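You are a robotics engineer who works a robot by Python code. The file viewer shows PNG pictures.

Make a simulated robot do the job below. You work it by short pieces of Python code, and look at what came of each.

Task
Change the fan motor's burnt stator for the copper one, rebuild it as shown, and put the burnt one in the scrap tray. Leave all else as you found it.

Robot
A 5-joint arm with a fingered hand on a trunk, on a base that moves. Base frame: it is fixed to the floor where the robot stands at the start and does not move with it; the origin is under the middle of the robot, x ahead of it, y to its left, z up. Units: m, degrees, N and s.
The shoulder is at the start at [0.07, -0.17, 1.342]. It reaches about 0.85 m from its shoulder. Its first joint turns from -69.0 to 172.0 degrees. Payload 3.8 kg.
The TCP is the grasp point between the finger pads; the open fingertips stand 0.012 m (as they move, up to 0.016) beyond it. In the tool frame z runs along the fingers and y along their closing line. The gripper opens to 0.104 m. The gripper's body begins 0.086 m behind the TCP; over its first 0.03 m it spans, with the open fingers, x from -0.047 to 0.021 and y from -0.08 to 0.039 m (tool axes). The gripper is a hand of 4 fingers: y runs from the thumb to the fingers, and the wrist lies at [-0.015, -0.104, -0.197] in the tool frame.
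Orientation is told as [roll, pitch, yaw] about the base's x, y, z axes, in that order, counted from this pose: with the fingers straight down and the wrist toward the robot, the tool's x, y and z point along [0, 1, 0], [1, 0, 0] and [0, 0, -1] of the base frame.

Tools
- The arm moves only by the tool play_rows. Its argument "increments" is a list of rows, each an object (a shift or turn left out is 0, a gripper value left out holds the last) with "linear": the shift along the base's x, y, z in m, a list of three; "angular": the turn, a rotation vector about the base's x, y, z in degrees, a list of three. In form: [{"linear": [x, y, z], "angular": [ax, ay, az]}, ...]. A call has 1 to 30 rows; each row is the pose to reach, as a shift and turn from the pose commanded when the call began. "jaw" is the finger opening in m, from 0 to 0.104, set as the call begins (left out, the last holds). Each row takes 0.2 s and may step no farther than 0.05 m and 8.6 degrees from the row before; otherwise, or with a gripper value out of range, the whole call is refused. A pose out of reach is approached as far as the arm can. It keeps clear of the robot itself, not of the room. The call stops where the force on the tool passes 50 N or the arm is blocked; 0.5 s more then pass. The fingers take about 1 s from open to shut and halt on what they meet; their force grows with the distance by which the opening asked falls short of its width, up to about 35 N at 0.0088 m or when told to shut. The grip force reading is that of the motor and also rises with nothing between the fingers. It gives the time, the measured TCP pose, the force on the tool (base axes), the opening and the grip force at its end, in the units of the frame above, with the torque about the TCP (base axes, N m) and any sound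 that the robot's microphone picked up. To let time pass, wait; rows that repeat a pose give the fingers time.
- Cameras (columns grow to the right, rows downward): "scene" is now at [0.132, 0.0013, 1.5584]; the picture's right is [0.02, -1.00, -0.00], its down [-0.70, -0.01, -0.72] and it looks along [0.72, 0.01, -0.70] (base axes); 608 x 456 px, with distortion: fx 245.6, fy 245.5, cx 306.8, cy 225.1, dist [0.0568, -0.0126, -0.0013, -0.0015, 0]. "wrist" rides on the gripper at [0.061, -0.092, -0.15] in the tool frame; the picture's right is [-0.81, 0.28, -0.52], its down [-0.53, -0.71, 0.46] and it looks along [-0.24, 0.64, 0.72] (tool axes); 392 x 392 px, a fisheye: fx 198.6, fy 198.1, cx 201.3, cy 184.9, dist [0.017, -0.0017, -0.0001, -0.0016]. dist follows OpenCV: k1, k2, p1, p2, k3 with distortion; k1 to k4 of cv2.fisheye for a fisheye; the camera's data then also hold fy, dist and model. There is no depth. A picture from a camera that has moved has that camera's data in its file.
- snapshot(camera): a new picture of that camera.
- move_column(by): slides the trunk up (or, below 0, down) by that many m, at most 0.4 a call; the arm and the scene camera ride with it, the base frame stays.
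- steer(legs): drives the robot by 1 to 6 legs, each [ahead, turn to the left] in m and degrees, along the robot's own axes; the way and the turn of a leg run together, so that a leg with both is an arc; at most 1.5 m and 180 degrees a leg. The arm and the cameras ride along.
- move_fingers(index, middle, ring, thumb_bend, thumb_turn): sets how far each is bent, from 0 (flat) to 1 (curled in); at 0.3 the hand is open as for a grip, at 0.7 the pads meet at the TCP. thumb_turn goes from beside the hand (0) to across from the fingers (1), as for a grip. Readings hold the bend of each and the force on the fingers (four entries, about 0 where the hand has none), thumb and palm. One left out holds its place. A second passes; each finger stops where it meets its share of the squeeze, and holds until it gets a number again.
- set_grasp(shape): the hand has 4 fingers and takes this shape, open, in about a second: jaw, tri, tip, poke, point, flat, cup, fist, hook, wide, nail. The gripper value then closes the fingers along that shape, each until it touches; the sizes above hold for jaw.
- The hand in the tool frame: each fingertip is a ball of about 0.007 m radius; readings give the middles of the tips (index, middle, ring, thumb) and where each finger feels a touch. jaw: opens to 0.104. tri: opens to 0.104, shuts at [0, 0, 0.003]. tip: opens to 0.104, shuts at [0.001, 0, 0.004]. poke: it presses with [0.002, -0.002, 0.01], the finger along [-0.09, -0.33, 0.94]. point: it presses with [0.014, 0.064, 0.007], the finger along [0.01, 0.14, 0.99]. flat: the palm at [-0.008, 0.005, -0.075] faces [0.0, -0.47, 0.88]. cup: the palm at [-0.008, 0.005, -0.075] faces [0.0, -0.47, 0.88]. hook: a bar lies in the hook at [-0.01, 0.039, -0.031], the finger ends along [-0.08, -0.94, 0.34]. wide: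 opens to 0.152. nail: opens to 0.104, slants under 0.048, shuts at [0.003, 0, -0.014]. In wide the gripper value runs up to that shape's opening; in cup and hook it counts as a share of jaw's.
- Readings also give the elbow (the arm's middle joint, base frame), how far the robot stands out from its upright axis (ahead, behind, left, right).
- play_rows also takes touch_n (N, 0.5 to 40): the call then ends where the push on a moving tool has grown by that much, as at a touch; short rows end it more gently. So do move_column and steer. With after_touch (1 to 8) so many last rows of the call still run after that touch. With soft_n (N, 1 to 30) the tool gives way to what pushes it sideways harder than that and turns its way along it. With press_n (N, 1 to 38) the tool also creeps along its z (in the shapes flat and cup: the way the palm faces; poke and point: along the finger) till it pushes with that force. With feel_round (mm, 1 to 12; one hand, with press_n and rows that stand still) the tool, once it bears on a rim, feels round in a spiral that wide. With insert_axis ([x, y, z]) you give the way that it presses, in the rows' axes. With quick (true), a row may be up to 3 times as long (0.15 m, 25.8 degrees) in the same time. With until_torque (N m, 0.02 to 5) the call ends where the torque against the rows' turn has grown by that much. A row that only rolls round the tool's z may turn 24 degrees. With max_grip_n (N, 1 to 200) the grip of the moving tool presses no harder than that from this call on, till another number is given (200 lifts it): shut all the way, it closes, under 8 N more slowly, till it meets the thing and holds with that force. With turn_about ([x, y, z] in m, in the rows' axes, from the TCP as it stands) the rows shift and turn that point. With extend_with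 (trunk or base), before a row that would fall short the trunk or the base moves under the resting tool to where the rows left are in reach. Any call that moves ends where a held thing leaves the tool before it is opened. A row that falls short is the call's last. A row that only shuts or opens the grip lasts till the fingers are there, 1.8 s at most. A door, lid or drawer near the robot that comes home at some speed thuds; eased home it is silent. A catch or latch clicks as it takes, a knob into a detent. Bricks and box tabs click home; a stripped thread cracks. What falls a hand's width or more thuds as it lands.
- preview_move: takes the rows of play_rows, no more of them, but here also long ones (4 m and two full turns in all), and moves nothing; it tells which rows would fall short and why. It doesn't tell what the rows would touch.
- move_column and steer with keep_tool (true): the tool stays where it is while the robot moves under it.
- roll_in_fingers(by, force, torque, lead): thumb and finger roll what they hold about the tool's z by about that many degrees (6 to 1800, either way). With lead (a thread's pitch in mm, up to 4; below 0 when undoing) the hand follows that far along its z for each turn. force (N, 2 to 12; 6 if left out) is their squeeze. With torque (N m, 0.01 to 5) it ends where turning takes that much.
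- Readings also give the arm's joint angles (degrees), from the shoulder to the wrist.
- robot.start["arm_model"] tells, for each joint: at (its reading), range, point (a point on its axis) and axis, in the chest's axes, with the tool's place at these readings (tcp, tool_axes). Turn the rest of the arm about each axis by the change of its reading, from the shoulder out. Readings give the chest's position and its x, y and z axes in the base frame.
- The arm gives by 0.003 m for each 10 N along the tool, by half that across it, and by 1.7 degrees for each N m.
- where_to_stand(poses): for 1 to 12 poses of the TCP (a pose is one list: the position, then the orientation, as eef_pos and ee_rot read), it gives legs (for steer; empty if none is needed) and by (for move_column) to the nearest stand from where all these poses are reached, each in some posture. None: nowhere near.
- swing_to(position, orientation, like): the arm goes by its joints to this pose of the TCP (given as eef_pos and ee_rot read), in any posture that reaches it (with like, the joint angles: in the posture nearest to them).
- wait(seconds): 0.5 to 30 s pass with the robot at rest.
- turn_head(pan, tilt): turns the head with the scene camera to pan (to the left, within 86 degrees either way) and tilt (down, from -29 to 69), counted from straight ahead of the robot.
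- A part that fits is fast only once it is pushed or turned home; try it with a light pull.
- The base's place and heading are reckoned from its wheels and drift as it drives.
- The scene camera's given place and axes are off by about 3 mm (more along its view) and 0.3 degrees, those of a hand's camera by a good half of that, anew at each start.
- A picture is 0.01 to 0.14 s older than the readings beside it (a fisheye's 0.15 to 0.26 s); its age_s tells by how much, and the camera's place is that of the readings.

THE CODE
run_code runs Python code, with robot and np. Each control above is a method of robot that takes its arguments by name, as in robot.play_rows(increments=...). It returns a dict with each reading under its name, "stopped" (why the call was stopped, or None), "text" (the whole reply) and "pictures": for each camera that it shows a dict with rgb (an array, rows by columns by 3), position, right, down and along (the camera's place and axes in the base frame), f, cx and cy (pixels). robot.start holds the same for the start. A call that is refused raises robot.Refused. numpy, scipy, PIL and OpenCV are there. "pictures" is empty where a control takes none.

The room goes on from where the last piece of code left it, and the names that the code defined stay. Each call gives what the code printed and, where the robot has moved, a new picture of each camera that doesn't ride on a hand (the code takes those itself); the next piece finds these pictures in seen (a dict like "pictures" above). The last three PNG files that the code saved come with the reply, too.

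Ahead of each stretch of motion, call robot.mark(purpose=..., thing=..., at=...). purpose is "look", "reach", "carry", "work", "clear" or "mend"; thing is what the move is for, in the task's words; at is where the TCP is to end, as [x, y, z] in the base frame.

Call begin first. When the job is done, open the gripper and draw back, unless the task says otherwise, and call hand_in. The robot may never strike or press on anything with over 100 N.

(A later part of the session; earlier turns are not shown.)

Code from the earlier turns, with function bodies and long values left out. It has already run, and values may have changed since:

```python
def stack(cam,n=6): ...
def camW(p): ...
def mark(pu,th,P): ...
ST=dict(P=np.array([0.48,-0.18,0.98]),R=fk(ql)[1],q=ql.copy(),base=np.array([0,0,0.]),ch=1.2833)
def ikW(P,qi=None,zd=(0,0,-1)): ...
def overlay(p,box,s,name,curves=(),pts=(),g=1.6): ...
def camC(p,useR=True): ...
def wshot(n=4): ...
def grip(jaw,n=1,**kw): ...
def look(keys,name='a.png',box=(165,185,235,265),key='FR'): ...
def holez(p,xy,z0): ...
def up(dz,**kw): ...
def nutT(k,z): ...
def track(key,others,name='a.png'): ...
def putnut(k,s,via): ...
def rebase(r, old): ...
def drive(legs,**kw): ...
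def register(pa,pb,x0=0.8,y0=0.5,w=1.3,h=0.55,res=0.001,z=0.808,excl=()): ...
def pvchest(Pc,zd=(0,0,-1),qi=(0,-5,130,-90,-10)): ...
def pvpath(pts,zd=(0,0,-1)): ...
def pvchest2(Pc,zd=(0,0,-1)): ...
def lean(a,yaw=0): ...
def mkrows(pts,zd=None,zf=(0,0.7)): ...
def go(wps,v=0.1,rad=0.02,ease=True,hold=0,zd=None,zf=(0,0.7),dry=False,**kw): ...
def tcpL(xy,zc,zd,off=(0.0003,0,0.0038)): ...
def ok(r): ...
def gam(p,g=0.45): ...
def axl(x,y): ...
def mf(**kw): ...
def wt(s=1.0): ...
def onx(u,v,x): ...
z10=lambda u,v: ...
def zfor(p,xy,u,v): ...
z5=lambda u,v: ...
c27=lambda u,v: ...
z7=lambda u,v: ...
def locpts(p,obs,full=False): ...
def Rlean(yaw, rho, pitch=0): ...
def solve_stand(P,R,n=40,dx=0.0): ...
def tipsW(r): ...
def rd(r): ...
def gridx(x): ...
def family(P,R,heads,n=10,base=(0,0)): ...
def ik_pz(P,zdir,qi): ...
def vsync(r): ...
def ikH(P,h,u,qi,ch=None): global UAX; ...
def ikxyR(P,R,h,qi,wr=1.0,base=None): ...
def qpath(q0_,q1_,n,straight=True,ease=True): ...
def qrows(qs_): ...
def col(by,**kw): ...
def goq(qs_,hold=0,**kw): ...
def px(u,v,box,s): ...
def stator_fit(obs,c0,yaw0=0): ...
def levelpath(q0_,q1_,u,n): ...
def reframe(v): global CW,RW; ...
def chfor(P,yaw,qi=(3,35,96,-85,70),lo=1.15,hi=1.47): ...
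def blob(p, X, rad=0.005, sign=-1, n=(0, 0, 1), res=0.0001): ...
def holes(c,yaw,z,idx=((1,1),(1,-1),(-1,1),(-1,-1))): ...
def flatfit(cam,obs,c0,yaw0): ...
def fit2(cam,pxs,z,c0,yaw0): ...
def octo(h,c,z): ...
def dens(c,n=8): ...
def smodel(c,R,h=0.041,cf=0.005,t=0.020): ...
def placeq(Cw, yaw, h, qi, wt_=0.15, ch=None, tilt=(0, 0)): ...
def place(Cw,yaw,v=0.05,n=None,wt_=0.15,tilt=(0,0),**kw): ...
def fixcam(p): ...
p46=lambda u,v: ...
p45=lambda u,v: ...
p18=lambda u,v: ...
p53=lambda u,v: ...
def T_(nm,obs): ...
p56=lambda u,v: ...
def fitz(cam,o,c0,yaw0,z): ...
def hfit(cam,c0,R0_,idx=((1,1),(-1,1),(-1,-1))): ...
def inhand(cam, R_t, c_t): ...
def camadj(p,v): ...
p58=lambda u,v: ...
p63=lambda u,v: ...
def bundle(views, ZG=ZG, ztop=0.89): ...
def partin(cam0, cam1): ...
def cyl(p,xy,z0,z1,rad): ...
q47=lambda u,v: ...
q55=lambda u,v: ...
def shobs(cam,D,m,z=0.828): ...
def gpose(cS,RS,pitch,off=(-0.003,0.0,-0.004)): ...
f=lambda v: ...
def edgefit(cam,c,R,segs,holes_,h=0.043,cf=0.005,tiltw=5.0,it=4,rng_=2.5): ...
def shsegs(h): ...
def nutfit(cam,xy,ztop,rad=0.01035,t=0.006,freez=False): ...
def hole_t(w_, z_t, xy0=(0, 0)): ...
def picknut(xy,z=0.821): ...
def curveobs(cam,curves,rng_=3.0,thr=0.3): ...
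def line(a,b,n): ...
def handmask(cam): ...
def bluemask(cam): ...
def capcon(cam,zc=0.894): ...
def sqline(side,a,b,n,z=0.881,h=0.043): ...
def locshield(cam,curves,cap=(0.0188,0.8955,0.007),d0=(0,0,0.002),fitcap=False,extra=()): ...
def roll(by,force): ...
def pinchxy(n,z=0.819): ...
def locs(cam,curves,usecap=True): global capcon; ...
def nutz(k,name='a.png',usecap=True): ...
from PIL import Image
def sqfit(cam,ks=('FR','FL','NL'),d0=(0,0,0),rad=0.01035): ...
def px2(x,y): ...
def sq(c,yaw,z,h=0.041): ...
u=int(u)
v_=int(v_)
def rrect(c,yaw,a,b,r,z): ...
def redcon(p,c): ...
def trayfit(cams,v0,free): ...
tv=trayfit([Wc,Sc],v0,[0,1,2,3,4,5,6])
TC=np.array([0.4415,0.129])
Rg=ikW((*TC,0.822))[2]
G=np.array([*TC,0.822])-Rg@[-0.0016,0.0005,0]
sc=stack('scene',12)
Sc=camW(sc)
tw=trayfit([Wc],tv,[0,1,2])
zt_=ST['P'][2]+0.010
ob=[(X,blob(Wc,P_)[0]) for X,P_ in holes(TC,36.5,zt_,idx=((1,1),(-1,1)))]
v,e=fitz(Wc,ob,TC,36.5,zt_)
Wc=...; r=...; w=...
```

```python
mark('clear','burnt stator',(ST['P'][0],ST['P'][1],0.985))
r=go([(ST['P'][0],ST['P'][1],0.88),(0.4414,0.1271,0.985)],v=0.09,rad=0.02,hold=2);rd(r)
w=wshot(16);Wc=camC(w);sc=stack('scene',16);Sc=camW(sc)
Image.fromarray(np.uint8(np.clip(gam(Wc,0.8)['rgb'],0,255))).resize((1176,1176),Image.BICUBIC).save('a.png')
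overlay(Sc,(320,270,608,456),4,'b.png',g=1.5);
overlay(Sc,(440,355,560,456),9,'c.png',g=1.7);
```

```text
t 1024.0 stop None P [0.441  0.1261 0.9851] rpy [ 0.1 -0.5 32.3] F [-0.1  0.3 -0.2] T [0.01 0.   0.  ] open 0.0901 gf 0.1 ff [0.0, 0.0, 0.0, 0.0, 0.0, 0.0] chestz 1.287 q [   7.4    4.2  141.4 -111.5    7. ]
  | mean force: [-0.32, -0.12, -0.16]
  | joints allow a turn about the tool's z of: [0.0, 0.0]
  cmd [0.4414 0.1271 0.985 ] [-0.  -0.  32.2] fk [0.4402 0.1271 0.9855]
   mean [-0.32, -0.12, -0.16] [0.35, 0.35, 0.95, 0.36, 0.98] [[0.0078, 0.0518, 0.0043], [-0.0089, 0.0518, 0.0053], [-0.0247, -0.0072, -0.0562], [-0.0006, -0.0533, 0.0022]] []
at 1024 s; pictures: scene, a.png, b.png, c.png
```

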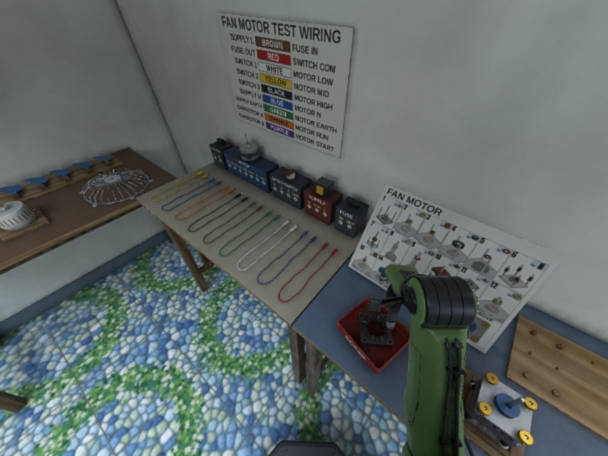

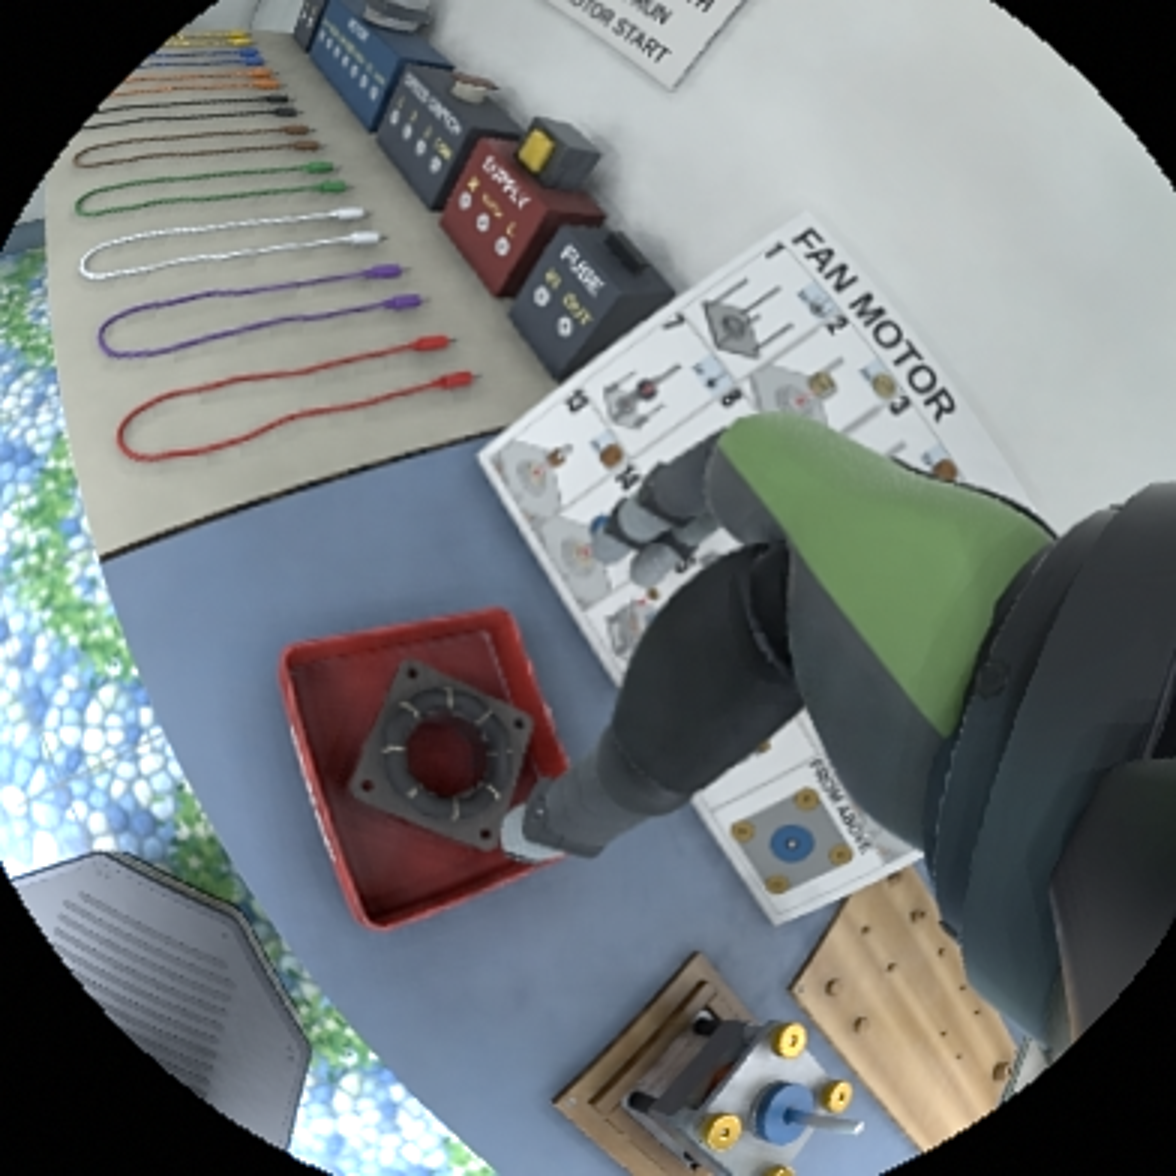

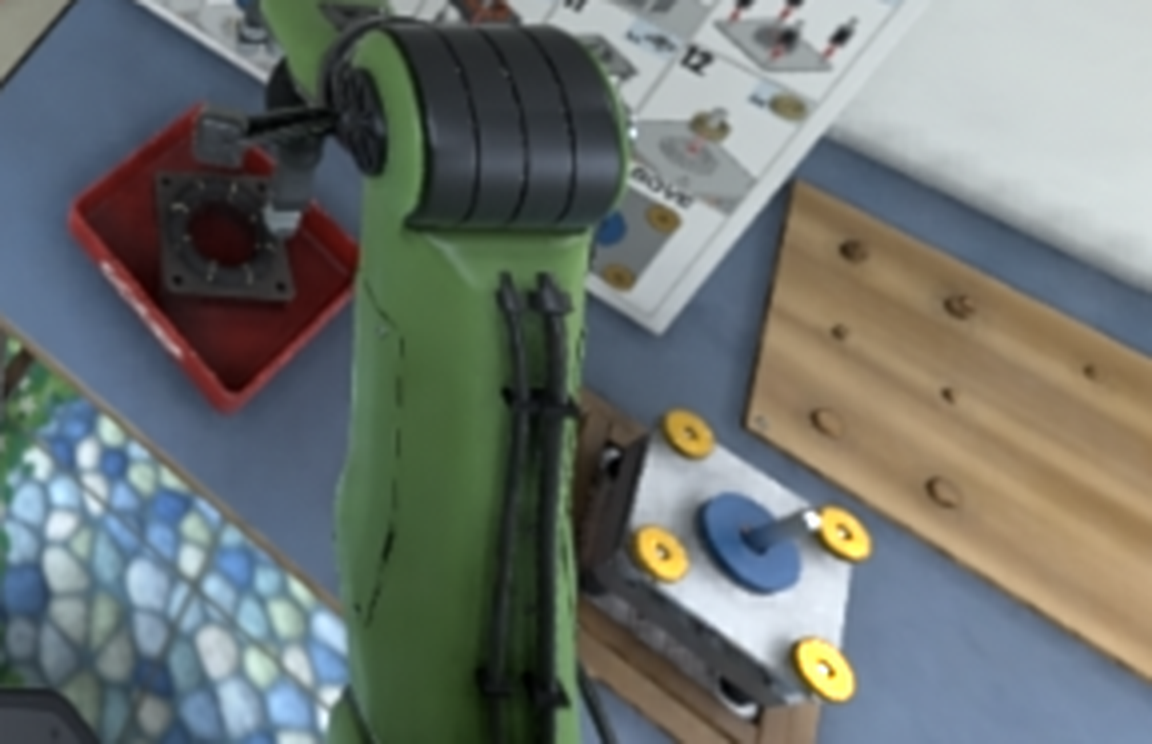

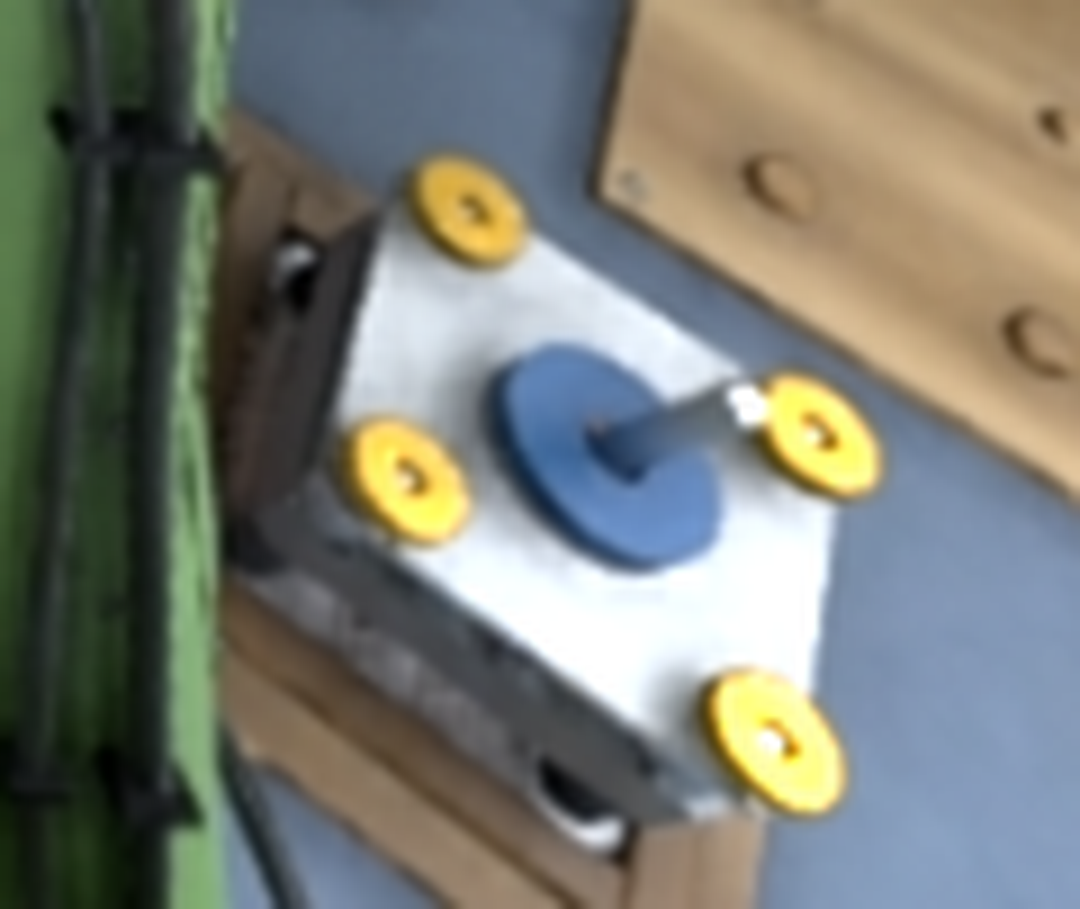

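Request:
hand_in()

```text
Handed in.
```

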